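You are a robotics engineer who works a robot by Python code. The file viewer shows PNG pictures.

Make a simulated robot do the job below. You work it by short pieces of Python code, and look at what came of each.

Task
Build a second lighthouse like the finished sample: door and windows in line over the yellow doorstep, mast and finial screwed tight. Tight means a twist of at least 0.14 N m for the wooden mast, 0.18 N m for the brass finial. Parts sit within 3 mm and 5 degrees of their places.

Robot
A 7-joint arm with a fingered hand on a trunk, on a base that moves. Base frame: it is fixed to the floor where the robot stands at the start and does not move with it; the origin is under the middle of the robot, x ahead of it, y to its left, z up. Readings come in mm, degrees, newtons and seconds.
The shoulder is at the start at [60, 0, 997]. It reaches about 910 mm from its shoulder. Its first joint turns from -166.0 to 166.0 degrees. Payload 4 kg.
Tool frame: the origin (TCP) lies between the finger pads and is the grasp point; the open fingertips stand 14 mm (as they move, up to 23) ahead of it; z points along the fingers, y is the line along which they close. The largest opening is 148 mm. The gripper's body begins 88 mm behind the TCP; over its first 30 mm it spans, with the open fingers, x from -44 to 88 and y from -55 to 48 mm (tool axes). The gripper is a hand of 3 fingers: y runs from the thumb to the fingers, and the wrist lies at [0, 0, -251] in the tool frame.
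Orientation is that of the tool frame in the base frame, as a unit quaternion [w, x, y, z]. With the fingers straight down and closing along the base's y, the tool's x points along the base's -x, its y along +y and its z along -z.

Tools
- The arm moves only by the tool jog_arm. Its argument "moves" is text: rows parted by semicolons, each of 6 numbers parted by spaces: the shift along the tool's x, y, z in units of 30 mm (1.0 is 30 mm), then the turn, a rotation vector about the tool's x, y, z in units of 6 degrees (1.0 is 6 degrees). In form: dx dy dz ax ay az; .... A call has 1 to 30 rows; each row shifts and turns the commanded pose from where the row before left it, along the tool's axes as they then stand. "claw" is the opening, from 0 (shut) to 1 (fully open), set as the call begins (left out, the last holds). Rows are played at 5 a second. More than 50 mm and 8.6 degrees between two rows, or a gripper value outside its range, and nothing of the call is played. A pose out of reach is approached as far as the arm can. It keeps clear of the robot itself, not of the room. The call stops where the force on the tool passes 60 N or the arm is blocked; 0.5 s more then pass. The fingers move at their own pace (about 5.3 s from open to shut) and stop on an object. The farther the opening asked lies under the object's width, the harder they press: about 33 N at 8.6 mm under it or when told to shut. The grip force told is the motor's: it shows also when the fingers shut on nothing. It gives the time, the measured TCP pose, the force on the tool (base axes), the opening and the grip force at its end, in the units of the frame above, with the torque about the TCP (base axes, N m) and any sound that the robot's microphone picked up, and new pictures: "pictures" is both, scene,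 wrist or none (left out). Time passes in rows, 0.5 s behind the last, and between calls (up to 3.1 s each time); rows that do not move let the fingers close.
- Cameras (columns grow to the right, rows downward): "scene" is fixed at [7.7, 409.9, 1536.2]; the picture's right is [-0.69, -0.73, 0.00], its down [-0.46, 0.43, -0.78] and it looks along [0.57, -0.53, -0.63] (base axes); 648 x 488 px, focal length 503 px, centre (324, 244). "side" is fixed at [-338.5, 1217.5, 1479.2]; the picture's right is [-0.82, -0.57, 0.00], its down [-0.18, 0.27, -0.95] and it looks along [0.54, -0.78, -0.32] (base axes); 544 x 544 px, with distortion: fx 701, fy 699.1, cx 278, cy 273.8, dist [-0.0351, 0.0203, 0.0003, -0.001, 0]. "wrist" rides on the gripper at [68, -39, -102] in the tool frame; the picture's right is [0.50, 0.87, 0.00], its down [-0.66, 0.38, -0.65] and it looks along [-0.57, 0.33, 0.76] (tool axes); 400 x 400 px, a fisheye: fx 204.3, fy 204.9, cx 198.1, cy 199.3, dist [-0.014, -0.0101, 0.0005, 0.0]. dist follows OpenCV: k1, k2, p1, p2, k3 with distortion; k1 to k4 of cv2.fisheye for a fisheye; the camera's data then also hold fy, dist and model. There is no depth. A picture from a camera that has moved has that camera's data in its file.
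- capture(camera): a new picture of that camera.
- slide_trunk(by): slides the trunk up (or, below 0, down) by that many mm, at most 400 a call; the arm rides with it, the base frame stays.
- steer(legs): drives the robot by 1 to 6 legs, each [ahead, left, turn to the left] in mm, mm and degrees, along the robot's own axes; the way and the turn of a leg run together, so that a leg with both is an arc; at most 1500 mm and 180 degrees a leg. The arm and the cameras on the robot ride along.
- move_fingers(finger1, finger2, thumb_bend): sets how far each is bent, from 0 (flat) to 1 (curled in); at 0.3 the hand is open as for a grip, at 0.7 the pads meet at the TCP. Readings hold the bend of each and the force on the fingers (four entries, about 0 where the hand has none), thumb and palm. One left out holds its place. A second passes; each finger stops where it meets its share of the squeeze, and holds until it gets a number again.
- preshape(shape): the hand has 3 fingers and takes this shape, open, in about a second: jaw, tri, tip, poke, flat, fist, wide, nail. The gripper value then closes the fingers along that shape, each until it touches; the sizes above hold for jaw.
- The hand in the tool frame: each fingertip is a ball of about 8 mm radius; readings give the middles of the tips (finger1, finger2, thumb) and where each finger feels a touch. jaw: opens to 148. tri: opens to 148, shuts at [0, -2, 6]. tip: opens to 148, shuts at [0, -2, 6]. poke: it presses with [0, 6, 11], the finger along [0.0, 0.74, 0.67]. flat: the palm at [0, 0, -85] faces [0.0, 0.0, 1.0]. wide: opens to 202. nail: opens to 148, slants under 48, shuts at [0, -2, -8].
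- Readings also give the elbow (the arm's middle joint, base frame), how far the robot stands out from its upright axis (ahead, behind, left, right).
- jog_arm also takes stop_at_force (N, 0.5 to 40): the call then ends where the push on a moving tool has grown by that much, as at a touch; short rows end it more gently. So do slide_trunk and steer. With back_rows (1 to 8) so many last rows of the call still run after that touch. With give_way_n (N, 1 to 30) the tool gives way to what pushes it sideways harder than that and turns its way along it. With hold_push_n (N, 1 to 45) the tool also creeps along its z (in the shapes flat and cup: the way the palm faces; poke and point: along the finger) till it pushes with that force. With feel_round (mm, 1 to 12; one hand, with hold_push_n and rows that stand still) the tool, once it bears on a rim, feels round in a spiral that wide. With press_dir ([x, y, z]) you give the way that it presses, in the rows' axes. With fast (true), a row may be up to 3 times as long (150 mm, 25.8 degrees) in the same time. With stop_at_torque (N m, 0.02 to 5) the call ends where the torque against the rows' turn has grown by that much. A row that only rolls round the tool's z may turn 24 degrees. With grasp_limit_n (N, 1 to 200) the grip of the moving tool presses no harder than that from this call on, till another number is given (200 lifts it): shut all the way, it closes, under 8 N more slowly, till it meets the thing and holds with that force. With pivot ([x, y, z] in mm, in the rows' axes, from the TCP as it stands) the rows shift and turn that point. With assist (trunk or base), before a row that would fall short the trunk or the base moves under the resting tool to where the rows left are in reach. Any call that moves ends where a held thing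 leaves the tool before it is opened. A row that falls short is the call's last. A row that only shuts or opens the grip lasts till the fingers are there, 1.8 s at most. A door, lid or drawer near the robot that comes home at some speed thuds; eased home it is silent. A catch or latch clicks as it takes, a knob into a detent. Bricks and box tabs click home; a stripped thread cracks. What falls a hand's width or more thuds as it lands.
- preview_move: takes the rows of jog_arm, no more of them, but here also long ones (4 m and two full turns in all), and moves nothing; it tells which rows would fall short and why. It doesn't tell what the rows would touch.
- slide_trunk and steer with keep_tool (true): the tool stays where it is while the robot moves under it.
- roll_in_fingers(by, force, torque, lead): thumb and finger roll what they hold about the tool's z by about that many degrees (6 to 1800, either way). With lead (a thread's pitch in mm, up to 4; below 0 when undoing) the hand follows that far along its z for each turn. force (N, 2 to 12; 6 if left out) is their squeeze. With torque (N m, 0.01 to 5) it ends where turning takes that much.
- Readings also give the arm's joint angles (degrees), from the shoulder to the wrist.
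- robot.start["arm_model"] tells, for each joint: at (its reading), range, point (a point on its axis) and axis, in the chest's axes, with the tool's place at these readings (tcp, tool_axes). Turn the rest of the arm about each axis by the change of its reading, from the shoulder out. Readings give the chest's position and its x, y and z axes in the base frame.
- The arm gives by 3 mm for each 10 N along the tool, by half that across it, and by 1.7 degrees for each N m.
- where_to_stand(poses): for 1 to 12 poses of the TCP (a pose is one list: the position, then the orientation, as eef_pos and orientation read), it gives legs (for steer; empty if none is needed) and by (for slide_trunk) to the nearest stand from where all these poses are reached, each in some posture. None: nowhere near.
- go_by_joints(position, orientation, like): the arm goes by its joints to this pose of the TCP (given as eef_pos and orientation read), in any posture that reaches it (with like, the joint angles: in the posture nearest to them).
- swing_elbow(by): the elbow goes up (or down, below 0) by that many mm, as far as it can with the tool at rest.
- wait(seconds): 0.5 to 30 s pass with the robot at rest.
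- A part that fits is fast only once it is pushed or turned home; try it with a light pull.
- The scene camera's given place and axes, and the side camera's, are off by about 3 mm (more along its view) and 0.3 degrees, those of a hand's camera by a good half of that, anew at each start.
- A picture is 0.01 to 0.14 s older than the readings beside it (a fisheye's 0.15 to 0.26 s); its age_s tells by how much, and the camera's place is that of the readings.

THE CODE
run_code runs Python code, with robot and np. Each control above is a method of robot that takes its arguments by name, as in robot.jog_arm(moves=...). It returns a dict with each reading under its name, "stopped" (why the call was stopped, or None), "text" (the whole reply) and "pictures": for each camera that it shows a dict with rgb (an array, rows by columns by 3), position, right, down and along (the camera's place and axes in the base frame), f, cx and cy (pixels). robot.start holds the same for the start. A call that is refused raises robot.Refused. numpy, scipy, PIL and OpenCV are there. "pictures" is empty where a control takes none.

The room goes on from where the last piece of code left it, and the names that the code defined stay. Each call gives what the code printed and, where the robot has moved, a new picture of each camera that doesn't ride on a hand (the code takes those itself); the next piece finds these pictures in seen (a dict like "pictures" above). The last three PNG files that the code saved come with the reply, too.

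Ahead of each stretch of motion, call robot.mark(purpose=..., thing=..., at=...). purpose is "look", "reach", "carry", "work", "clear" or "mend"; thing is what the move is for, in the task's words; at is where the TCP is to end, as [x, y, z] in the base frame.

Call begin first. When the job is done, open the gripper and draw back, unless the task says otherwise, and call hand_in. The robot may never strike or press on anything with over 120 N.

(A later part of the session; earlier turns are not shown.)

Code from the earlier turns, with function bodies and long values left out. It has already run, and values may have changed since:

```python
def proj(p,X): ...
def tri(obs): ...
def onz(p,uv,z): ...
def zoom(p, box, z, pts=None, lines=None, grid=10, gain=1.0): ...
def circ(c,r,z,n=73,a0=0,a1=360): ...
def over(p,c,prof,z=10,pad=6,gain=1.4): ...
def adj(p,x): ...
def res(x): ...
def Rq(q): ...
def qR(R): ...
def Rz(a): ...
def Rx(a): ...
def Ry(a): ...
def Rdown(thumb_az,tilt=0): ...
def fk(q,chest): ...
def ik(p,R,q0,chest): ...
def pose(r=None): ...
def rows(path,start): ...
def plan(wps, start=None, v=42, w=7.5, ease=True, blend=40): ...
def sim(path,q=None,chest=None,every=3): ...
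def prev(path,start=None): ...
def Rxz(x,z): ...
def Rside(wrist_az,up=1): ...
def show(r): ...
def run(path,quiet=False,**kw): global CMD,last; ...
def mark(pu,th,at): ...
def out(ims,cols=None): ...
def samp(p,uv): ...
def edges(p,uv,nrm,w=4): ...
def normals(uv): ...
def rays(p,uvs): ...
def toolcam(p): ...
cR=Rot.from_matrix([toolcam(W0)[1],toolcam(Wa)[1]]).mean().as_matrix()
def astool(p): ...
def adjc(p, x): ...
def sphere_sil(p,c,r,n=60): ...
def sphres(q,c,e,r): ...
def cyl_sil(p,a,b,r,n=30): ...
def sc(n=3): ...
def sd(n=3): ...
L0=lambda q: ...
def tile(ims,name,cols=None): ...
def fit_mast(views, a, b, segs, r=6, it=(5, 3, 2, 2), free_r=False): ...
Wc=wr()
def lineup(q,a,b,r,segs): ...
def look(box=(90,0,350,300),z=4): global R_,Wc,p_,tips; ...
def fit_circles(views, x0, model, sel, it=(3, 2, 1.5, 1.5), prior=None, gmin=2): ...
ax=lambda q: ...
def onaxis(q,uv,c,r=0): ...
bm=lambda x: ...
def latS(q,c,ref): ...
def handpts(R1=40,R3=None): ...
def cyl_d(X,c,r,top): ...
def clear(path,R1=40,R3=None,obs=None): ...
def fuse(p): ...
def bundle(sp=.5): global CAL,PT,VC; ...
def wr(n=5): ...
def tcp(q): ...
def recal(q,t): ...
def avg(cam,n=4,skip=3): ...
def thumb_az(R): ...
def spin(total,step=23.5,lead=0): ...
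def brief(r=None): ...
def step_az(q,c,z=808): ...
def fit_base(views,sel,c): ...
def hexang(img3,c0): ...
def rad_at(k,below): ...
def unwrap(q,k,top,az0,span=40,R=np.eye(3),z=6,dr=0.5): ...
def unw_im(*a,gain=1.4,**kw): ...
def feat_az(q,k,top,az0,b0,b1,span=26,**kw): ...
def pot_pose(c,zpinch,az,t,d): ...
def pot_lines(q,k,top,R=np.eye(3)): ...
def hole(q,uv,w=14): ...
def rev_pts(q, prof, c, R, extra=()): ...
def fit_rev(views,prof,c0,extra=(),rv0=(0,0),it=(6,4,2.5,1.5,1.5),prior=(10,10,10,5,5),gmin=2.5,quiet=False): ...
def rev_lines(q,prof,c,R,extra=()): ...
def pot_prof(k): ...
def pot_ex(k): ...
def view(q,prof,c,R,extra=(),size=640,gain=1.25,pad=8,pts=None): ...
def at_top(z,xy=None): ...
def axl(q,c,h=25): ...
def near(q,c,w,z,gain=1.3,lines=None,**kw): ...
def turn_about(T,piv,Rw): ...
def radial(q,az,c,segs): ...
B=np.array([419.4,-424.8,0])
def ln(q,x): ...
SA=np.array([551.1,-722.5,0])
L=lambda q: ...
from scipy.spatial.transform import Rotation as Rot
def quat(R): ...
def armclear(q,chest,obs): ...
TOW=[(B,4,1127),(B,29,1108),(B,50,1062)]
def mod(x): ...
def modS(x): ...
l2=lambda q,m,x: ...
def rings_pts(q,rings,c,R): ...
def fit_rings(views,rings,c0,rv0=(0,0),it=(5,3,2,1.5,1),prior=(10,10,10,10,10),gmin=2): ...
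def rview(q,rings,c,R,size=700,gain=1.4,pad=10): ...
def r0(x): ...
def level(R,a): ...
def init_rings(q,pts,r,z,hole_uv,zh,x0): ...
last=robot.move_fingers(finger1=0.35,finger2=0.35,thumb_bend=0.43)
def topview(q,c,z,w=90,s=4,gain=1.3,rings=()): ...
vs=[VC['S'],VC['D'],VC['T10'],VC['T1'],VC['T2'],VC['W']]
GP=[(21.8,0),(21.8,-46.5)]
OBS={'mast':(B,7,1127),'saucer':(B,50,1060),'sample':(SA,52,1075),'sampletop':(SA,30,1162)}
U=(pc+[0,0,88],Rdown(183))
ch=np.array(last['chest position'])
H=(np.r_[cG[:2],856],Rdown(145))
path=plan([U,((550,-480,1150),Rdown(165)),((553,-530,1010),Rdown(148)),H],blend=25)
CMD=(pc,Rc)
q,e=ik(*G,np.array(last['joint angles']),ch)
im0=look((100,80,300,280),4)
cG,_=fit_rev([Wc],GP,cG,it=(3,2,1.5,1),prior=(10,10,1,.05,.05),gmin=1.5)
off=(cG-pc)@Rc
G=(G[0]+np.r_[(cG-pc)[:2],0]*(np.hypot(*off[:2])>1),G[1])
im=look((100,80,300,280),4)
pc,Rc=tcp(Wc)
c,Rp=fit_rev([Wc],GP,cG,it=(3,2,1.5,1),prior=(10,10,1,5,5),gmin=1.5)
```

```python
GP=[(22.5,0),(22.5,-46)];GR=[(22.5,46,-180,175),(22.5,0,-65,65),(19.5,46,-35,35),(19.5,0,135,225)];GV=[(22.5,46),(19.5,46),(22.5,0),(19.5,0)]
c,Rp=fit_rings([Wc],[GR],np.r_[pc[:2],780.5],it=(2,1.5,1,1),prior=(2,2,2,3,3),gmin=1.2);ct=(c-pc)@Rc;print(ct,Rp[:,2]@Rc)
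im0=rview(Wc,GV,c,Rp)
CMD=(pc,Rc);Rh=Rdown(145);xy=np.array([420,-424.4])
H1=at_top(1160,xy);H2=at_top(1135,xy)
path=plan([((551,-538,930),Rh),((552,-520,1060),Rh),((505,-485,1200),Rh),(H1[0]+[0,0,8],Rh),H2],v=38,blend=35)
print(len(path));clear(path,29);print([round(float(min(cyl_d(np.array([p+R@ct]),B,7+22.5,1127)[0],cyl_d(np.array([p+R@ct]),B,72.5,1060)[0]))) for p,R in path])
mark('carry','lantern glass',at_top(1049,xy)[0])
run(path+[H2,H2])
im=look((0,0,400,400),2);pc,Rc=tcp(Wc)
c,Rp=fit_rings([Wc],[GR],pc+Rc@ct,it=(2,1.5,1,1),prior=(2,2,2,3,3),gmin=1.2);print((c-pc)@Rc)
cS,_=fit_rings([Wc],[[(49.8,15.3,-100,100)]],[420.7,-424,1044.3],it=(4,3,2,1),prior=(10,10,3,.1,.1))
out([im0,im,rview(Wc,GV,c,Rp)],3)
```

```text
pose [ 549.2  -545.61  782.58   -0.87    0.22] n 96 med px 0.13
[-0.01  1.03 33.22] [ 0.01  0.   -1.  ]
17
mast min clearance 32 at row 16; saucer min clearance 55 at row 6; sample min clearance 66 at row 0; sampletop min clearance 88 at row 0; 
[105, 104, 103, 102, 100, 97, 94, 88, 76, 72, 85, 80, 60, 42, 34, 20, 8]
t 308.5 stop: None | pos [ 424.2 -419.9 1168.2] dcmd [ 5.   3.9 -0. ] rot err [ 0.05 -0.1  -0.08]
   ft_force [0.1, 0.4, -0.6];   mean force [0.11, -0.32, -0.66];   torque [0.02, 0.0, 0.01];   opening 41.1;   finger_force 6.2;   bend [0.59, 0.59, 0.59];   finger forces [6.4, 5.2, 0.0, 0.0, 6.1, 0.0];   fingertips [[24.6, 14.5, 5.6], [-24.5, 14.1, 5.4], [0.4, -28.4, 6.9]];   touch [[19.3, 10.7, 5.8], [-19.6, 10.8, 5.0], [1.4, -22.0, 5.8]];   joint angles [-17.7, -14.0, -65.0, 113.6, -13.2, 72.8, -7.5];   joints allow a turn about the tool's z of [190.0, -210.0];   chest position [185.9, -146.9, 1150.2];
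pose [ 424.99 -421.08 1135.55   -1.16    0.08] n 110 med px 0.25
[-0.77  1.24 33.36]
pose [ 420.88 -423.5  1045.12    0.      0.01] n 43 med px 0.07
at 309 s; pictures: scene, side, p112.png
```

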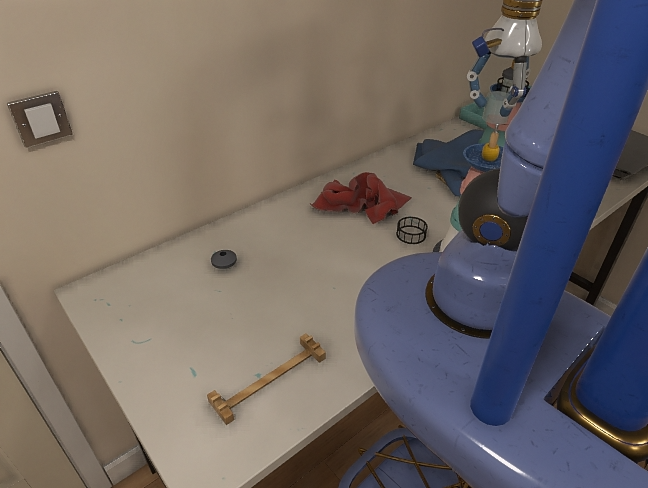

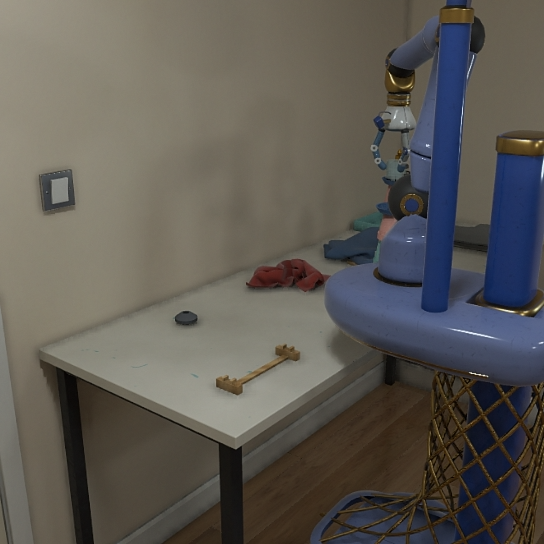

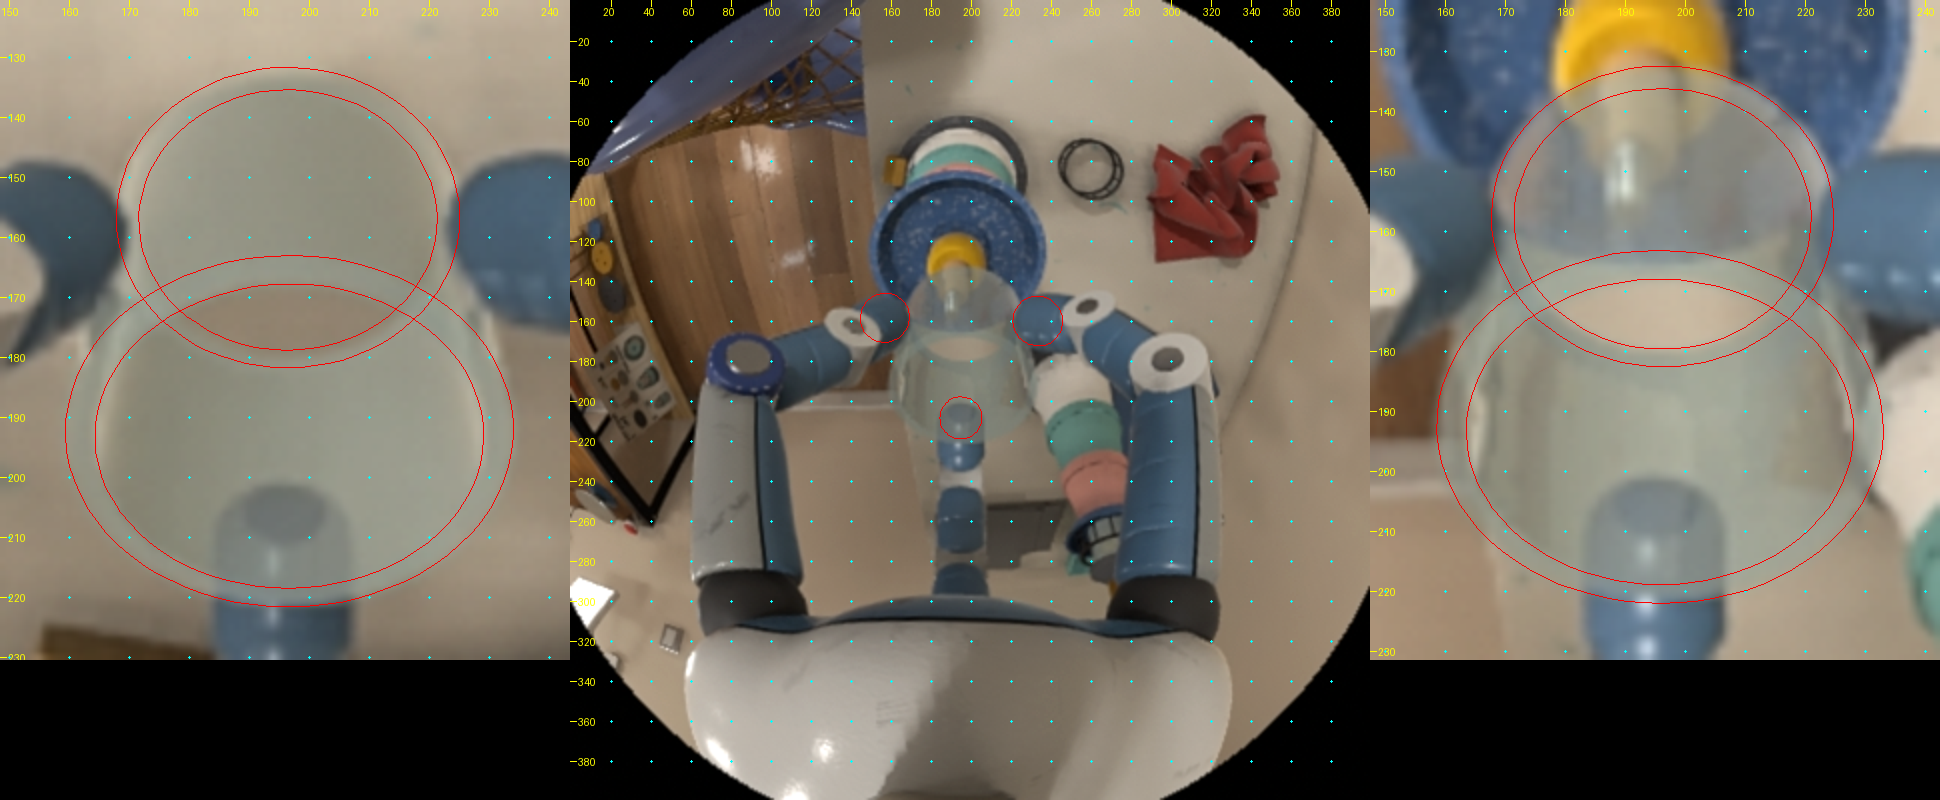

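```python
VC['T15']=Wc
ct=np.array([-0.1,0.8,34.0]);CMD=(pc,Rc)
T=at_top(1088,cS)
run(plan([at_top(1128,cS),T],v=16,blend=5)+[T],quiet=True)
def meas():
    global im,pc,Rc,cS
    im=look((100,70,300,270),4);pc,Rc=tcp(Wc)
    cS,_=fit_rings([Wc],[[(49.8,15.3,-80,80)]],[420.7,-424,1044.3],it=(4,3,2,1),prior=(10,10,1.5,.1,.1));d=cS-(pc+Rc@ct);print('saucer - part',d,last['ft_force']);return d
d=meas()
assert np.hypot(*d[:2])<4
p,R=CMD;p=p+[d[0],d[1],0];dz=-d[2]-10.3-4
run([(p+[0,0,-dz*f],R) for f in (.1,.3,.55,.8,1,1)],stop_at_force=3)
d=meas()
c,Rp=fit_rings([Wc],[GR],pc+Rc@ct,it=(2,1.5,1,1),prior=(2,2,2,3,3),gmin=1.2);print((c-pc)@Rc)
out([im,near(Wc,cS+[0,0,25],45,9,lines=[proj(Wc,circ(cS,18,cS[2]+10.3)),proj(Wc,circ(c,22.5,c[2]))])],2)
```

```text
pose [ 420.33 -424.34 1044.25   -0.      0.  ] n 37 med px 0.11
saucer - part [  2.82   0.91 -43.09] [0.2, -0.5, -0.2]
t 311.8 stop: None | pos [ 420.4 -424.1 1092.9] dcmd [-2.7 -2.  -0.3] rot err [ 0.05 -0.1  -0.08]
   ft_force [-0.6, 0.2, 0.0];   torque [0.02, 0.0, 0.02];   opening 41.1;   finger_force 6.1;   bend [0.59, 0.59, 0.59];   finger forces [6.3, 4.9, 0.1, 0.0, 6.0, 0.0];   fingertips [[24.6, 14.5, 5.6], [-25.0, 14.9, 4.8], [0.4, -28.4, 6.9]];   touch [[21.3, 11.0, 6.5], [-20.1, 12.3, 4.9], [1.1, -21.7, 6.5]];   joint angles [-26.3, -2.6, -83.0, 122.6, -2.9, 57.8, -20.0];   joints allow a turn about the tool's z of [260.0, -220.0];   chest position [186.0, -146.8, 1149.9];
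pose [ 420.38 -424.52 1042.66   -0.      0.01] n 35 med px 0.11
saucer - part [ -1.19   0.36 -17.15] [-0.6, 0.2, 0.0]
pose [ 421.67 -425.16 1060.51   -0.73    0.44] n 106 med px 0.22
[-0.27  1.04 33.3 ]
at 312 s; pictures: scene, side, p113.png
```

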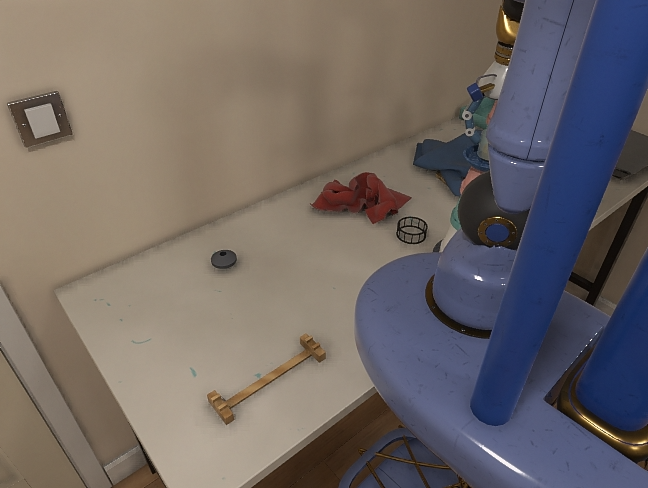

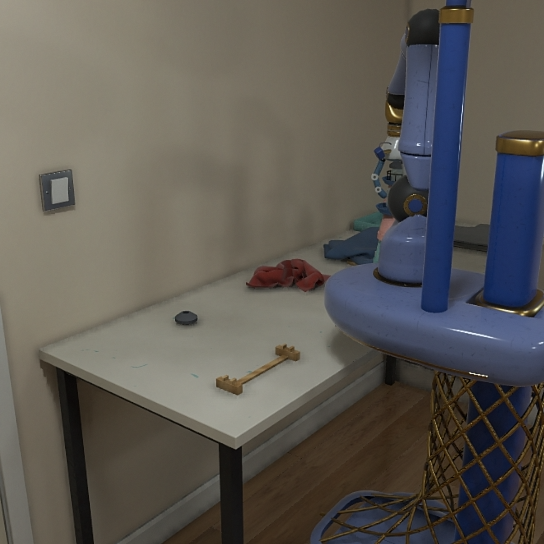

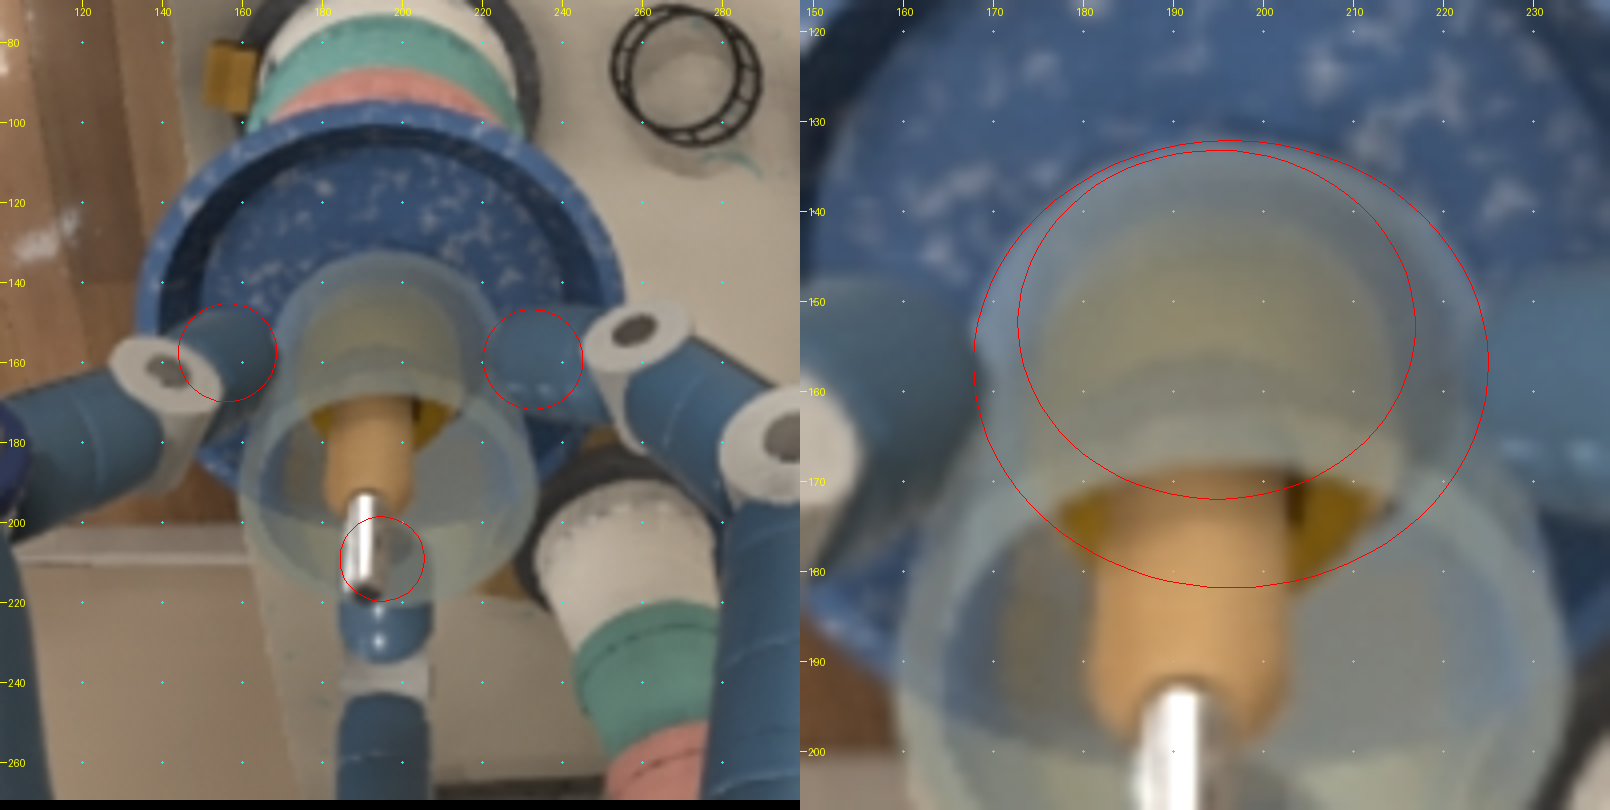

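```python
p,R=CMD;p=p+[-1.5,0.2,0]
run([(p+[0,0,-z],R) for z in (1.5,3.5,5.5,7.5,9.5,11,12.5,14,15)],stop_at_force=3)
d=meas()
c,Rp=fit_rings([Wc],[GR],pc+Rc@ct,it=(2,1.5,1,1),prior=(2,2,2,3,3),gmin=1.2);print((c-pc)@Rc,c-cS)
out([im,near(Wc,cS+[0,0,25],45,9,lines=[proj(Wc,circ(cS,22.5,cS[2]+4.5))])],2)
```

```text
t 313.8 stop: stopped in row 8: the force on the tool changed by as much as was asked; the commanded pose now lies on the row's line, as far along as the tool got | pos [ 418.6 -425.2 1082.5] dcmd [-3.  -3.3  4.3] rot err [ 0.05 -0.1  -0.08]
   ft_force [-0.6, 0.3, 1.7];   torque [0.03, -0.01, -0.03];   opening 41.2;   finger_force 6.0;   bend [0.59, 0.59, 0.59];   finger forces [6.4, 5.4, 0.0, 0.0, 6.6, 0.1];   fingertips [[24.6, 14.5, 5.6], [-24.9, 14.2, 5.0], [0.4, -28.4, 6.9]];   touch [[21.4, 11.3, 5.8], [-20.4, 10.7, 5.1], [1.7, -21.6, 6.2]];   joint angles [-19.7, 3.0, -79.8, 123.9, 3.6, 55.7, -27.0];   joints allow a turn about the tool's z of [260.0, -140.0];   chest position [186.7, -146.6, 1148.7];   stopped in row 8 the force on the tool changed by as much as was asked; the commanded pose now lies on the row's line, as far along as the tool got;
pose [ 420.31 -425.03 1045.81    0.      0.  ] n 32 med px 0.10
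saucer - part [ 0.42  0.15 -3.28] [-0.6, 0.3, 1.7]
pose [ 420.2  -425.23 1050.09   -0.73   -0.  ] n 109 med px 0.18
[ 0.04  1.08 33.  ] [-0.11 -0.2   4.28]
at 314 s; pictures: scene, side, p114.png
```

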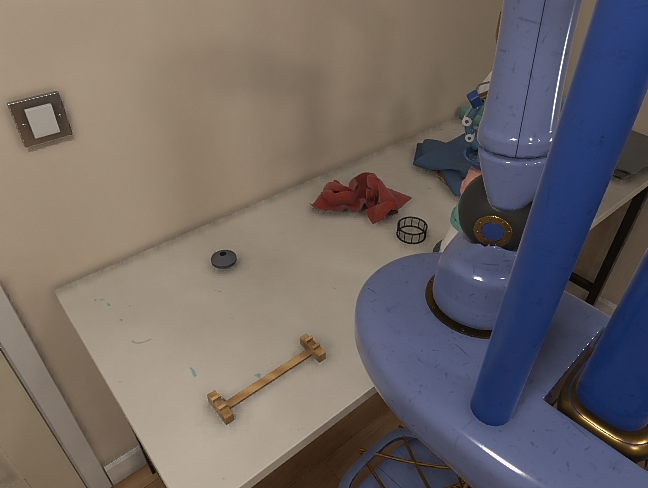

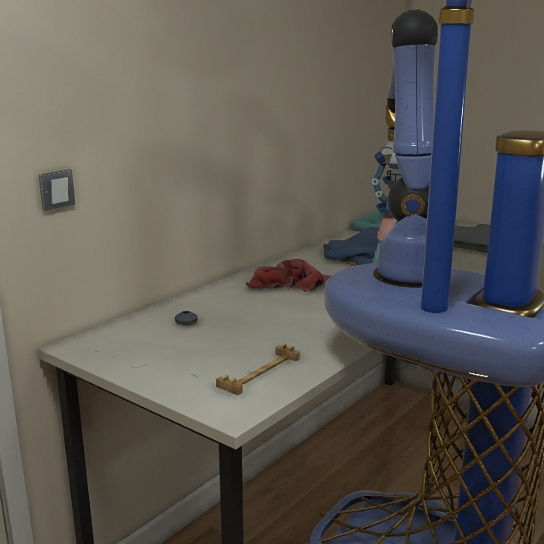

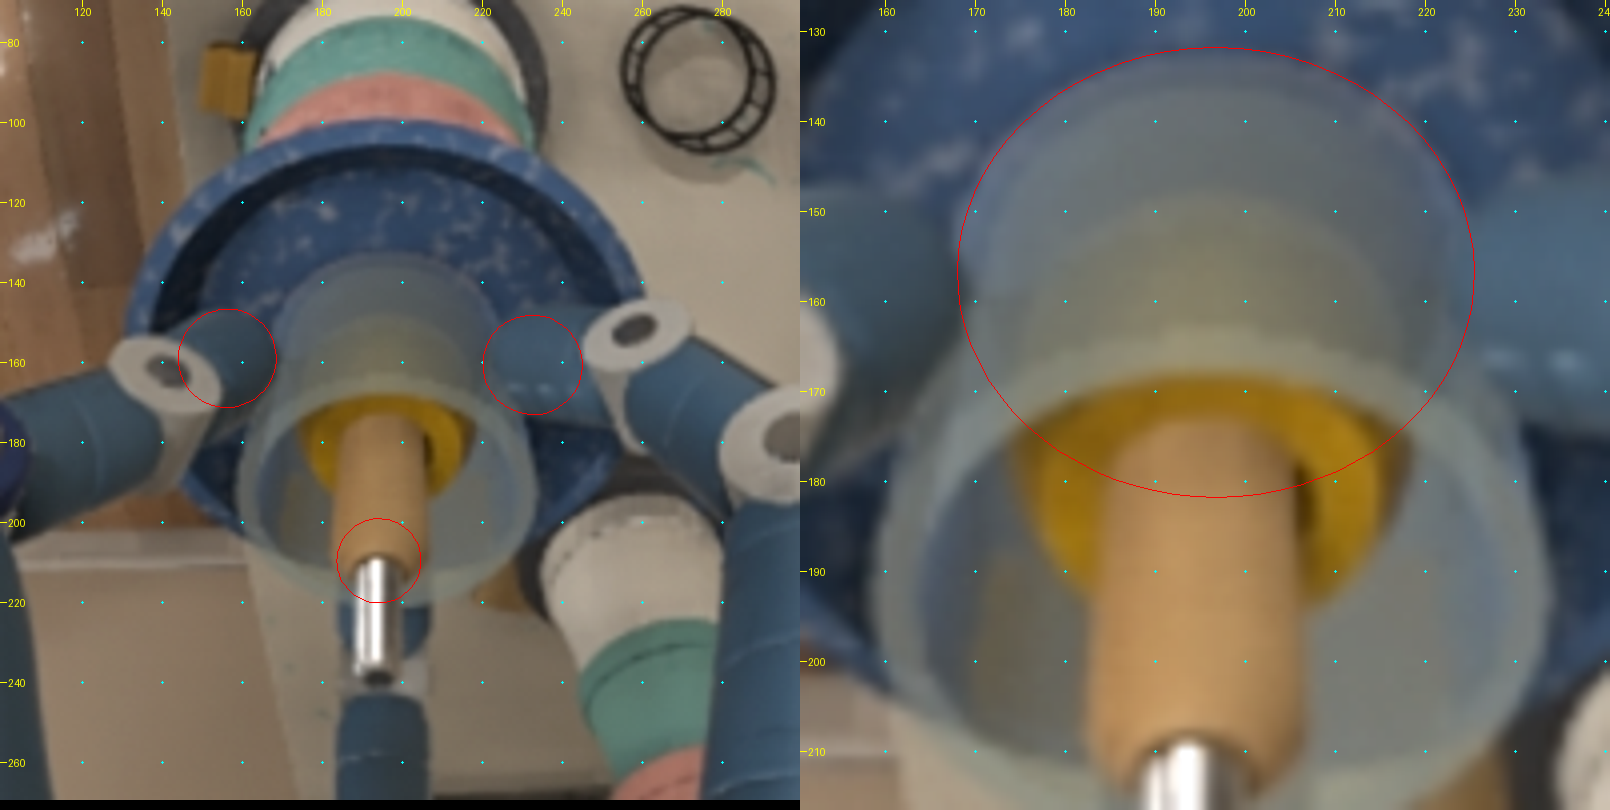

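```python
VC['T16']=Wc;CG=c.copy()
r0_=np.array([571,-418,780.3]);vs=[VC['S2'],VC['D2'],VC['T10'],VC['T16'],VC['T2'],VC['T14']]
out([near(q,r0_+[0,0,14],w,600//(2*w),gain=1.6) for q,w in zip(vs,(22,18,45,25,30,55))],3)
```

```text
at 314 s; pictures: p115.png
```

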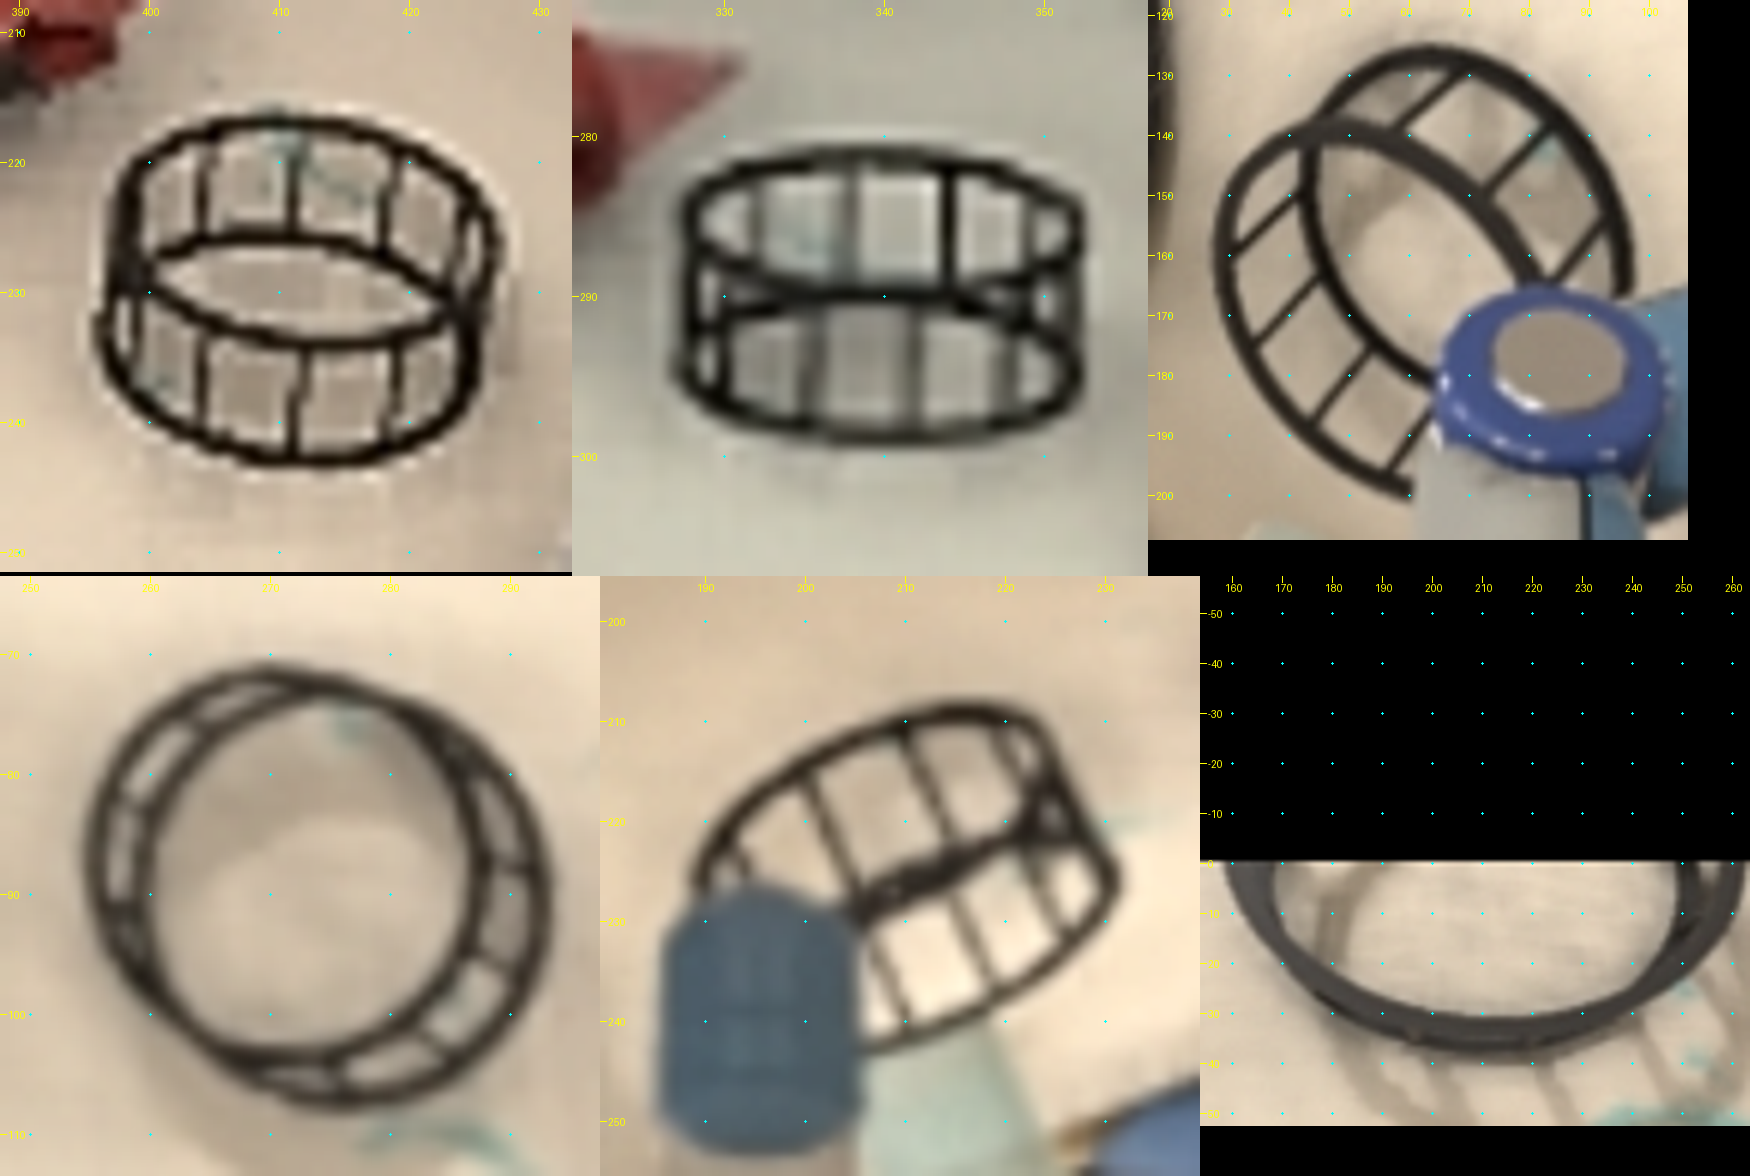

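```python
from scipy.optimize import minimize
from scipy.ndimage import gaussian_filter, map_coordinates
def dark(q,s):
    a=q['rgb'].astype(float).max(2);return gaussian_filter(a,s)/gaussian_filter(a,s+4)
def rail_pts(r,z0,z1,ph):
    A=np.radians(ph+30*np.arange(12));return circ([0,0],r,z0,72,0,355),circ([0,0],r,z1,72,0,355),np.array([[r*np.cos(a),r*np.sin(a),z] for a in A for z in np.linspace(z0+5,z1-5,5)])
def rail_lines(q,c,R,r,z0,z1,ph):
    A=np.radians(ph+30*np.arange(12));return [proj(q,circ([0,0],r,z)@R.T+c) for z in(z0,z1)]+[proj(q,np.array([[r*np.cos(a),r*np.sin(a),z] for z in np.linspace(z0,z1,4)])@R.T+c) for a in A]
def sm(I,uv): return map_coordinates(I,[uv[:,1],uv[:,0]],order=1,mode='nearest')
x=np.array([571,-418,35.5,1.5,27])
for s_ in (1.5,.8,.5):
    Is=[dark(q,s_) for q in vs[:5]]
    f=lambda x:sum(sm(I,proj(q,np.vstack(rail_pts(x[2],x[3],x[4],0)[:2])+[x[0],x[1],780.3])).mean() for q,I in zip(vs,Is))
    x=minimize(f,x,method='Powell').x if s_<1 else minimize(f,x,method='Nelder-Mead',options={'initial_simplex':np.vstack([x,x+np.eye(5)*1.5])}).x
print(x)
phs=np.arange(0,30,.5);v=[sum(sm(I,proj(q,rail_pts(x[2],x[3],x[4],ph)[2]+[x[0],x[1],780.3])).mean() for q,I in zip(vs,Is)) for ph in phs];ph=phs[np.argmin(v)];print(ph)
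cR=cR  # keep camera calibration name untouched
RAIL=x.copy();r0_=np.array([x[0],x[1],780.3])
out([near(q,r0_+[0,0,14],w,500//(2*w),gain=1.6,lines=rail_lines(q,r0_,np.eye(3),*x[2:],ph)) for q,w in zip(vs[:4],(22,18,45,25))],4)
```

```text
[ 570.94 -417.81   34.59    2.22   28.74]
9.5
at 314 s; pictures: p116.png
```

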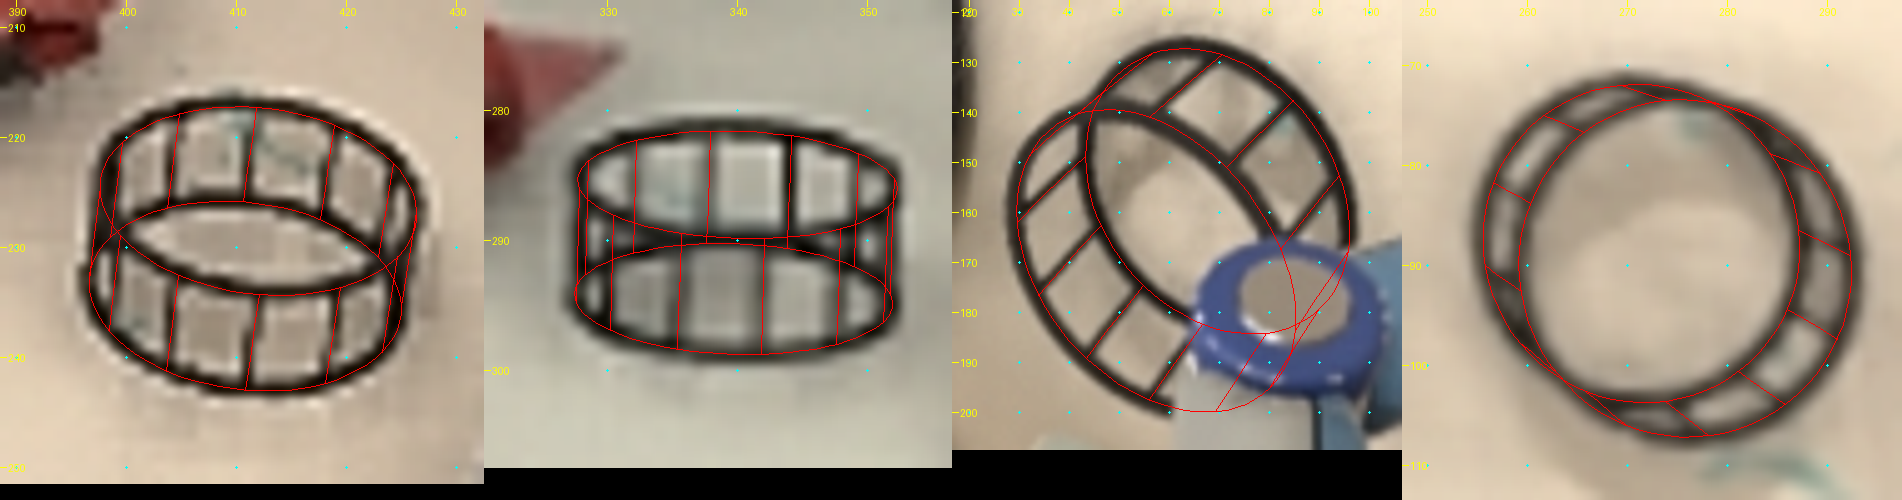

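```python
pc,Rc=tcp(Wc);CMD=(pc,Rc)
OBS['glass']=(B,23,1096)
U=(pc+[0,0,76],Rdown(147));H=(np.r_[r0_[:2],848],Rdown(159.5))
path=plan([U,((572,-412,1150),Rdown(156)),((574,-416,1000),Rdown(159.5)),H],blend=30)
print(len(path));clear(path,50)
q=np.array(last['joint angles']);cl=[]
for p,R in path+[(np.r_[r0_[:2],814],H[1])]:
    q,e=ik(p,R,q,ch);cl.append(min(armclear(q,ch,TOW).values()))
print(cl,q.round())
assert min(cl)>30
mark('clear','lantern glass',U[0])
run([CMD]*1,claw=0.57,quiet=True);print(last['opening'],last['finger forces'])
mark('reach','black railing',np.r_[r0_[:2],814])
run(path+[H,H])
im=look((0,0,400,400),2);pc,Rc=tcp(Wc)
def fit_rail(q,c0,ph,tilt=False,rv=(0,0),ss=(2,1,.6),geo=None,mask=None):
    geo=RG if geo is None else geo
    x=np.r_[c0,rv,ph].astype(float);RR=lambda x:Rot.from_rotvec(np.radians([x[3],x[4],0])*tilt).as_matrix()
    for s_ in ss:
        a=gaussian_filter(q['rgb'].astype(float).max(2),s_);I=np.minimum(a,110)/110
        def f(x):
            L=np.vstack(rail_pts(*geo,x[5]))
            if mask is not None:L=L[mask]
            return sm(I,proj(q,L@RR(x).T+x[:3])).mean()
        x=minimize(f,x,method='Nelder-Mead',options={'initial_simplex':np.vstack([x,x+np.eye(6)*s_*.7]),'xatol':.02,'fatol':1e-6,'maxfev':2500}).x
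    print('rail',x.round(2),'%.3f'%f(x));return x[:3],RR(x),x[5]
RG=(34.8,1.6,28.6)
c,Rp,ph=fit_rail(Wc,r0_,ph);print((c+[0,0,28.6]-pc)@Rc)
out([im,near(Wc,c+[0,0,14],55,7,lines=rail_lines(Wc,c,Rp,*RG,ph))],2)
```

```text
15
mast min clearance 23 at row 3; saucer min clearance 22 at row 0; sample min clearance 186 at row 14; sampletop min clearance 208 at row 14; glass min clearance 18 at row 0; 
[168, 196, 225, 230, 230, 230, 230, 212, 180, 147, 117, 92, 76, 62, 56, 49] [ 17.  51. -28. 112.  49.  29. -60.]
83.8 [0.0, 0.0, 0.0, 0.0, 0.0, 0.1]
t 318.9 stop: None | pos [ 566.3 -415.8  845.8] dcmd [-4.6  2.  -2.2] rot err [-0.13  0.19  0.14]
   ft_force [1.0, 0.1, 0.5];   mean force [0.07, 0.3, -0.69];   torque [-0.01, -0.02, -0.01];   opening 84.4;   finger_force 0.1;   bend [0.47, 0.47, 0.47];   finger forces [0.0, 0.1, 0.0, 0.0, 0.0, 0.0];   fingertips [[44.0, 24.4, 5.9], [-42.1, 25.2, 5.7], [-0.1, -49.7, 6.4]];   joint angles [11.6, 48.2, -35.2, 113.7, 49.2, 34.3, -60.0];   joints allow a turn about the tool's z of [250.0, -210.0];   chest position [186.8, -146.6, 1148.9];
rail [ 570.41 -417.9   780.53   -2.49    4.18    9.22] 0.298
[-0.81  4.25 37.36]
at 319 s; pictures: scene, side, p117.png
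```

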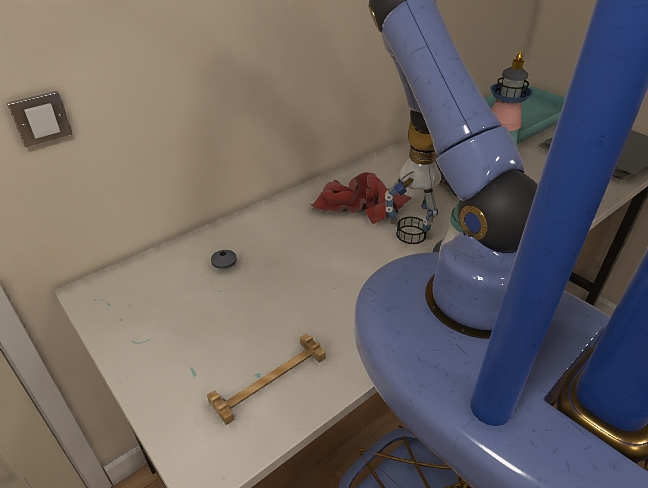

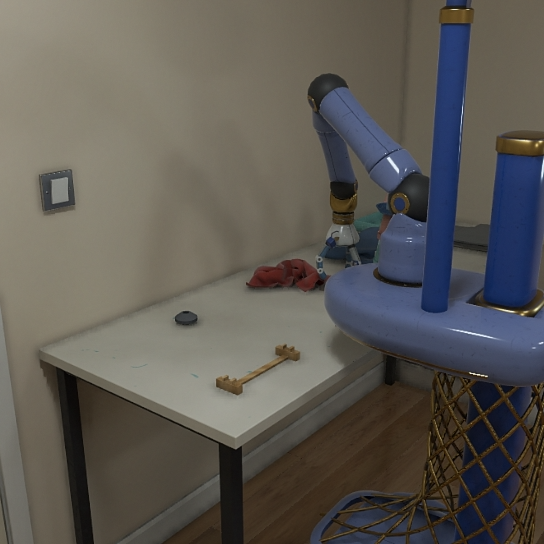

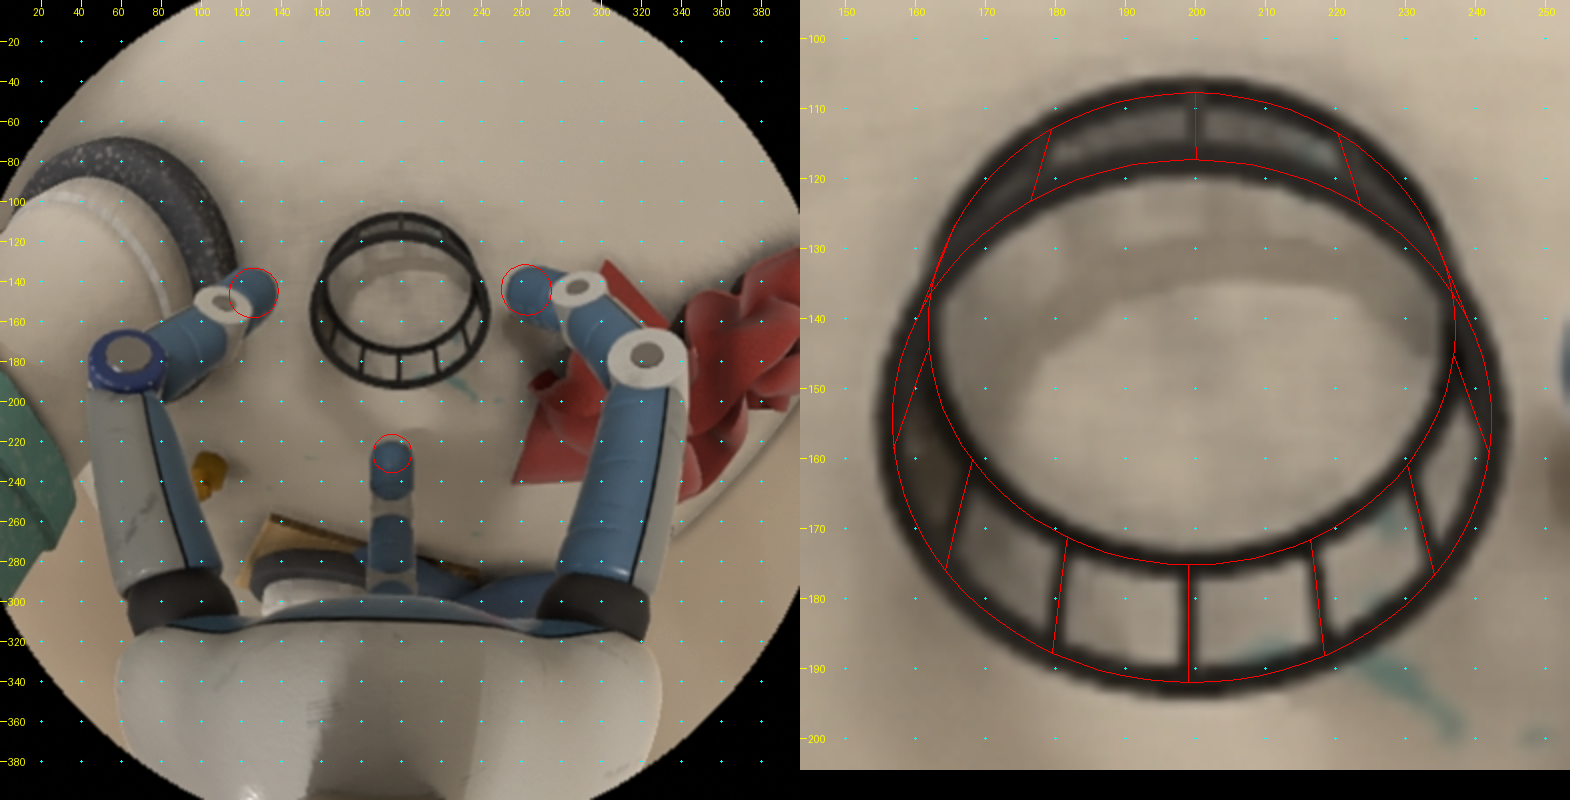

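```python
VC['T17']=Wc
CMD=(pc,Rc);G=(np.r_[c[:2],c[2]+28.6+5.5],Rdown(159.3))
run(plan([G],v=14)+[G],quiet=True,claw=0.54)
im=look((100,70,300,270),4);pc,Rc=tcp(Wc)
c,Rp,ph=fit_rail(Wc,c,ph);off=(c+[0,0,28.6]-pc)@Rc;print(off,last['fingertips'],thumb_az(Rc))
out([im,near(Wc,c+[0,0,14],65,6,lines=rail_lines(Wc,c,Rp,*RG,ph))],2)
```

```text
rail [ 570.82 -419.04  778.25   -4.74    6.75    9.39] 0.266
[ 0.3  -1.4   8.38] [[41.2, 24.5, 6.4], [-40.7, 23.5, 5.7], [0.5, -47.5, 6.3]] 159.5798493382613
at 320 s; pictures: scene, side, p118.png
```

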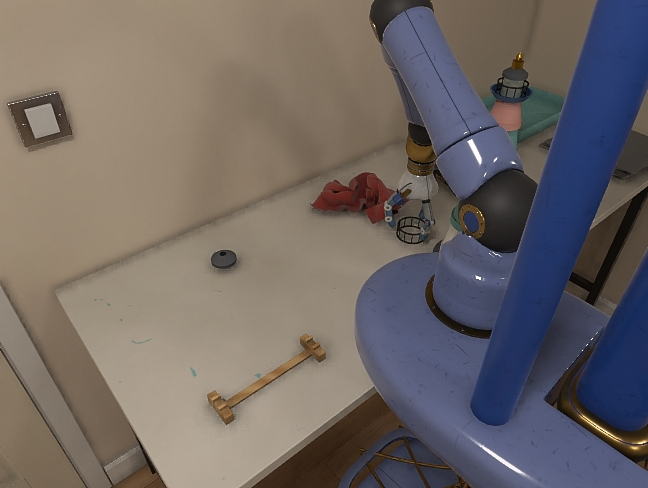

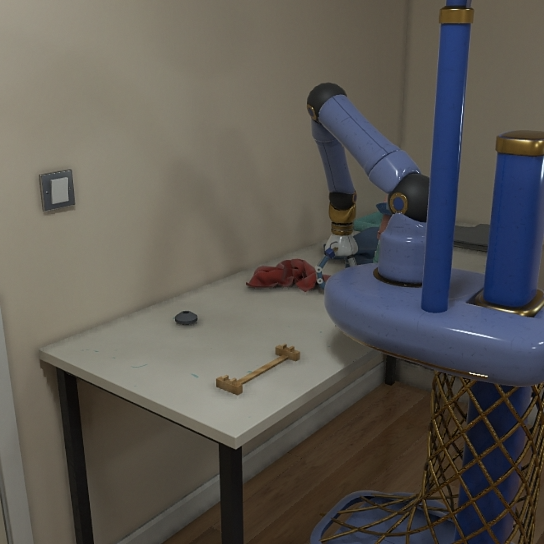

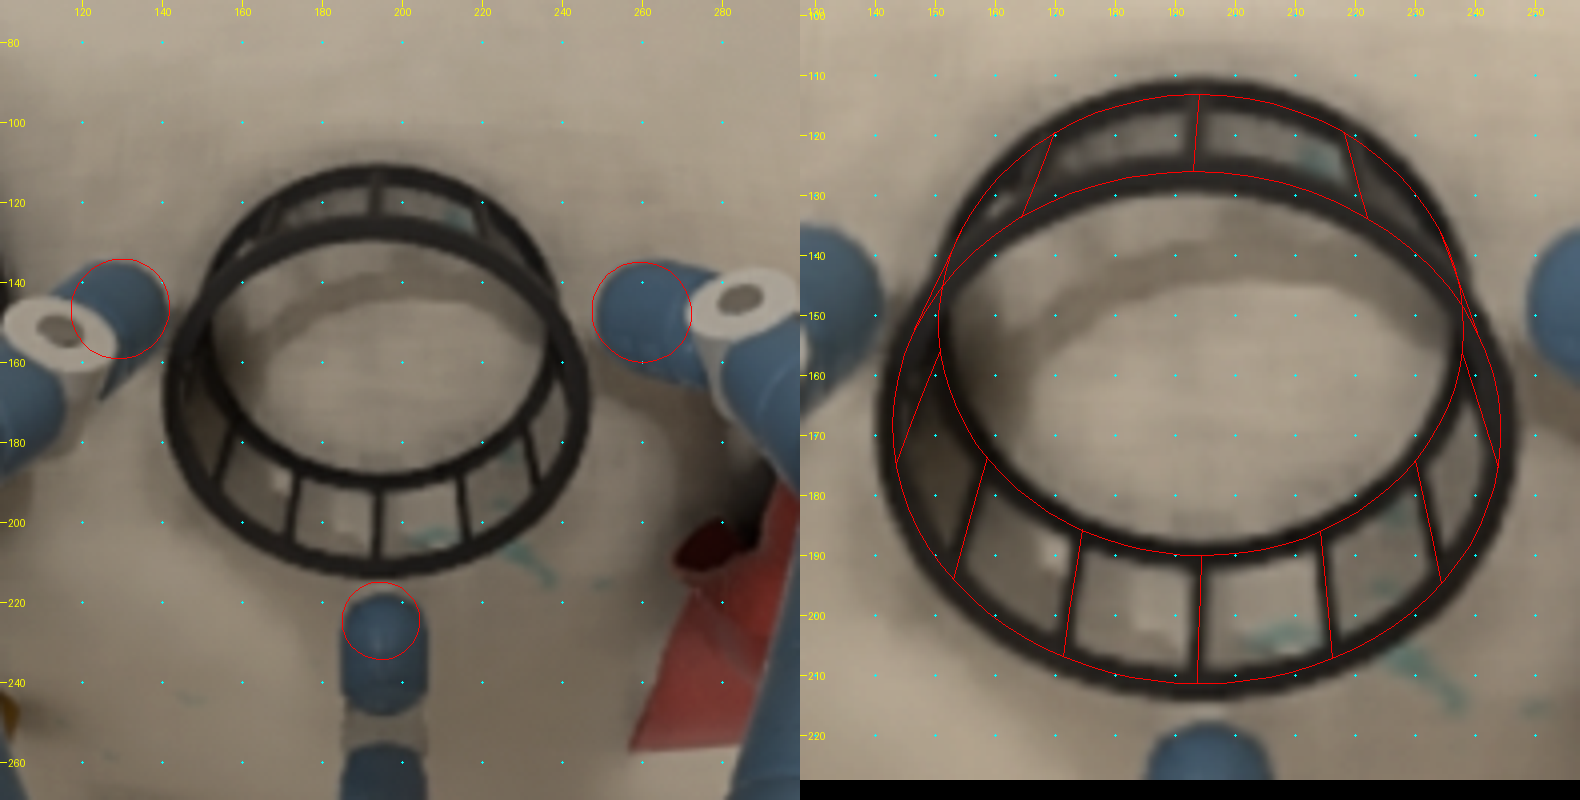

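```python
G=(CMD[0]+Rc@[0.6,-1.4,2.3],CMD[1])
run([G]*5,claw=0.42,grasp_limit_n=4)
im=look((100,70,300,270),4);pc,Rc=tcp(Wc)
c,Rp,ph=fit_rail(Wc,c,ph,tilt=True);off=(c+Rp[:,2]*28.6-pc)@Rc;print(off)
out([im,near(Wc,c+[0,0,14],65,6,lines=rail_lines(Wc,c,Rp,*RG,ph))],2)
```

```text
t 321.2 stop: None | pos [ 571.  -418.8  811.5] dcmd [ 1.7 -1.9 -0.8] rot err [-0.13  0.19  0.34]
   ft_force [-0.5, 0.1, -0.4];   mean force [0.22, 0.33, 0.29];   torque [-0.01, 0.02, 0.01];   opening 68.5;   finger_force 3.6;   bend [0.51, 0.52, 0.52];   finger forces [3.5, 2.6, 0.0, 0.0, 3.6, 0.0];   fingertips [[37.2, 22.2, 6.4], [-36.5, 19.6, 5.2], [-0.2, -42.0, 5.1]];   touch [[32.6, 18.1, 5.3], [-30.1, 17.1, 4.7], [0.6, -35.8, 5.9]];   joint angles [14.7, 52.8, -31.1, 111.3, 52.1, 31.2, -62.0];   joints allow a turn about the tool's z of [250.0, -210.0];   chest position [186.9, -146.6, 1148.9];
rail [ 570.76 -417.98  781.36    1.06    0.4     8.64] 0.253
[-0.02  0.32  2.25]
at 321 s; pictures: scene, side, p119.png
```

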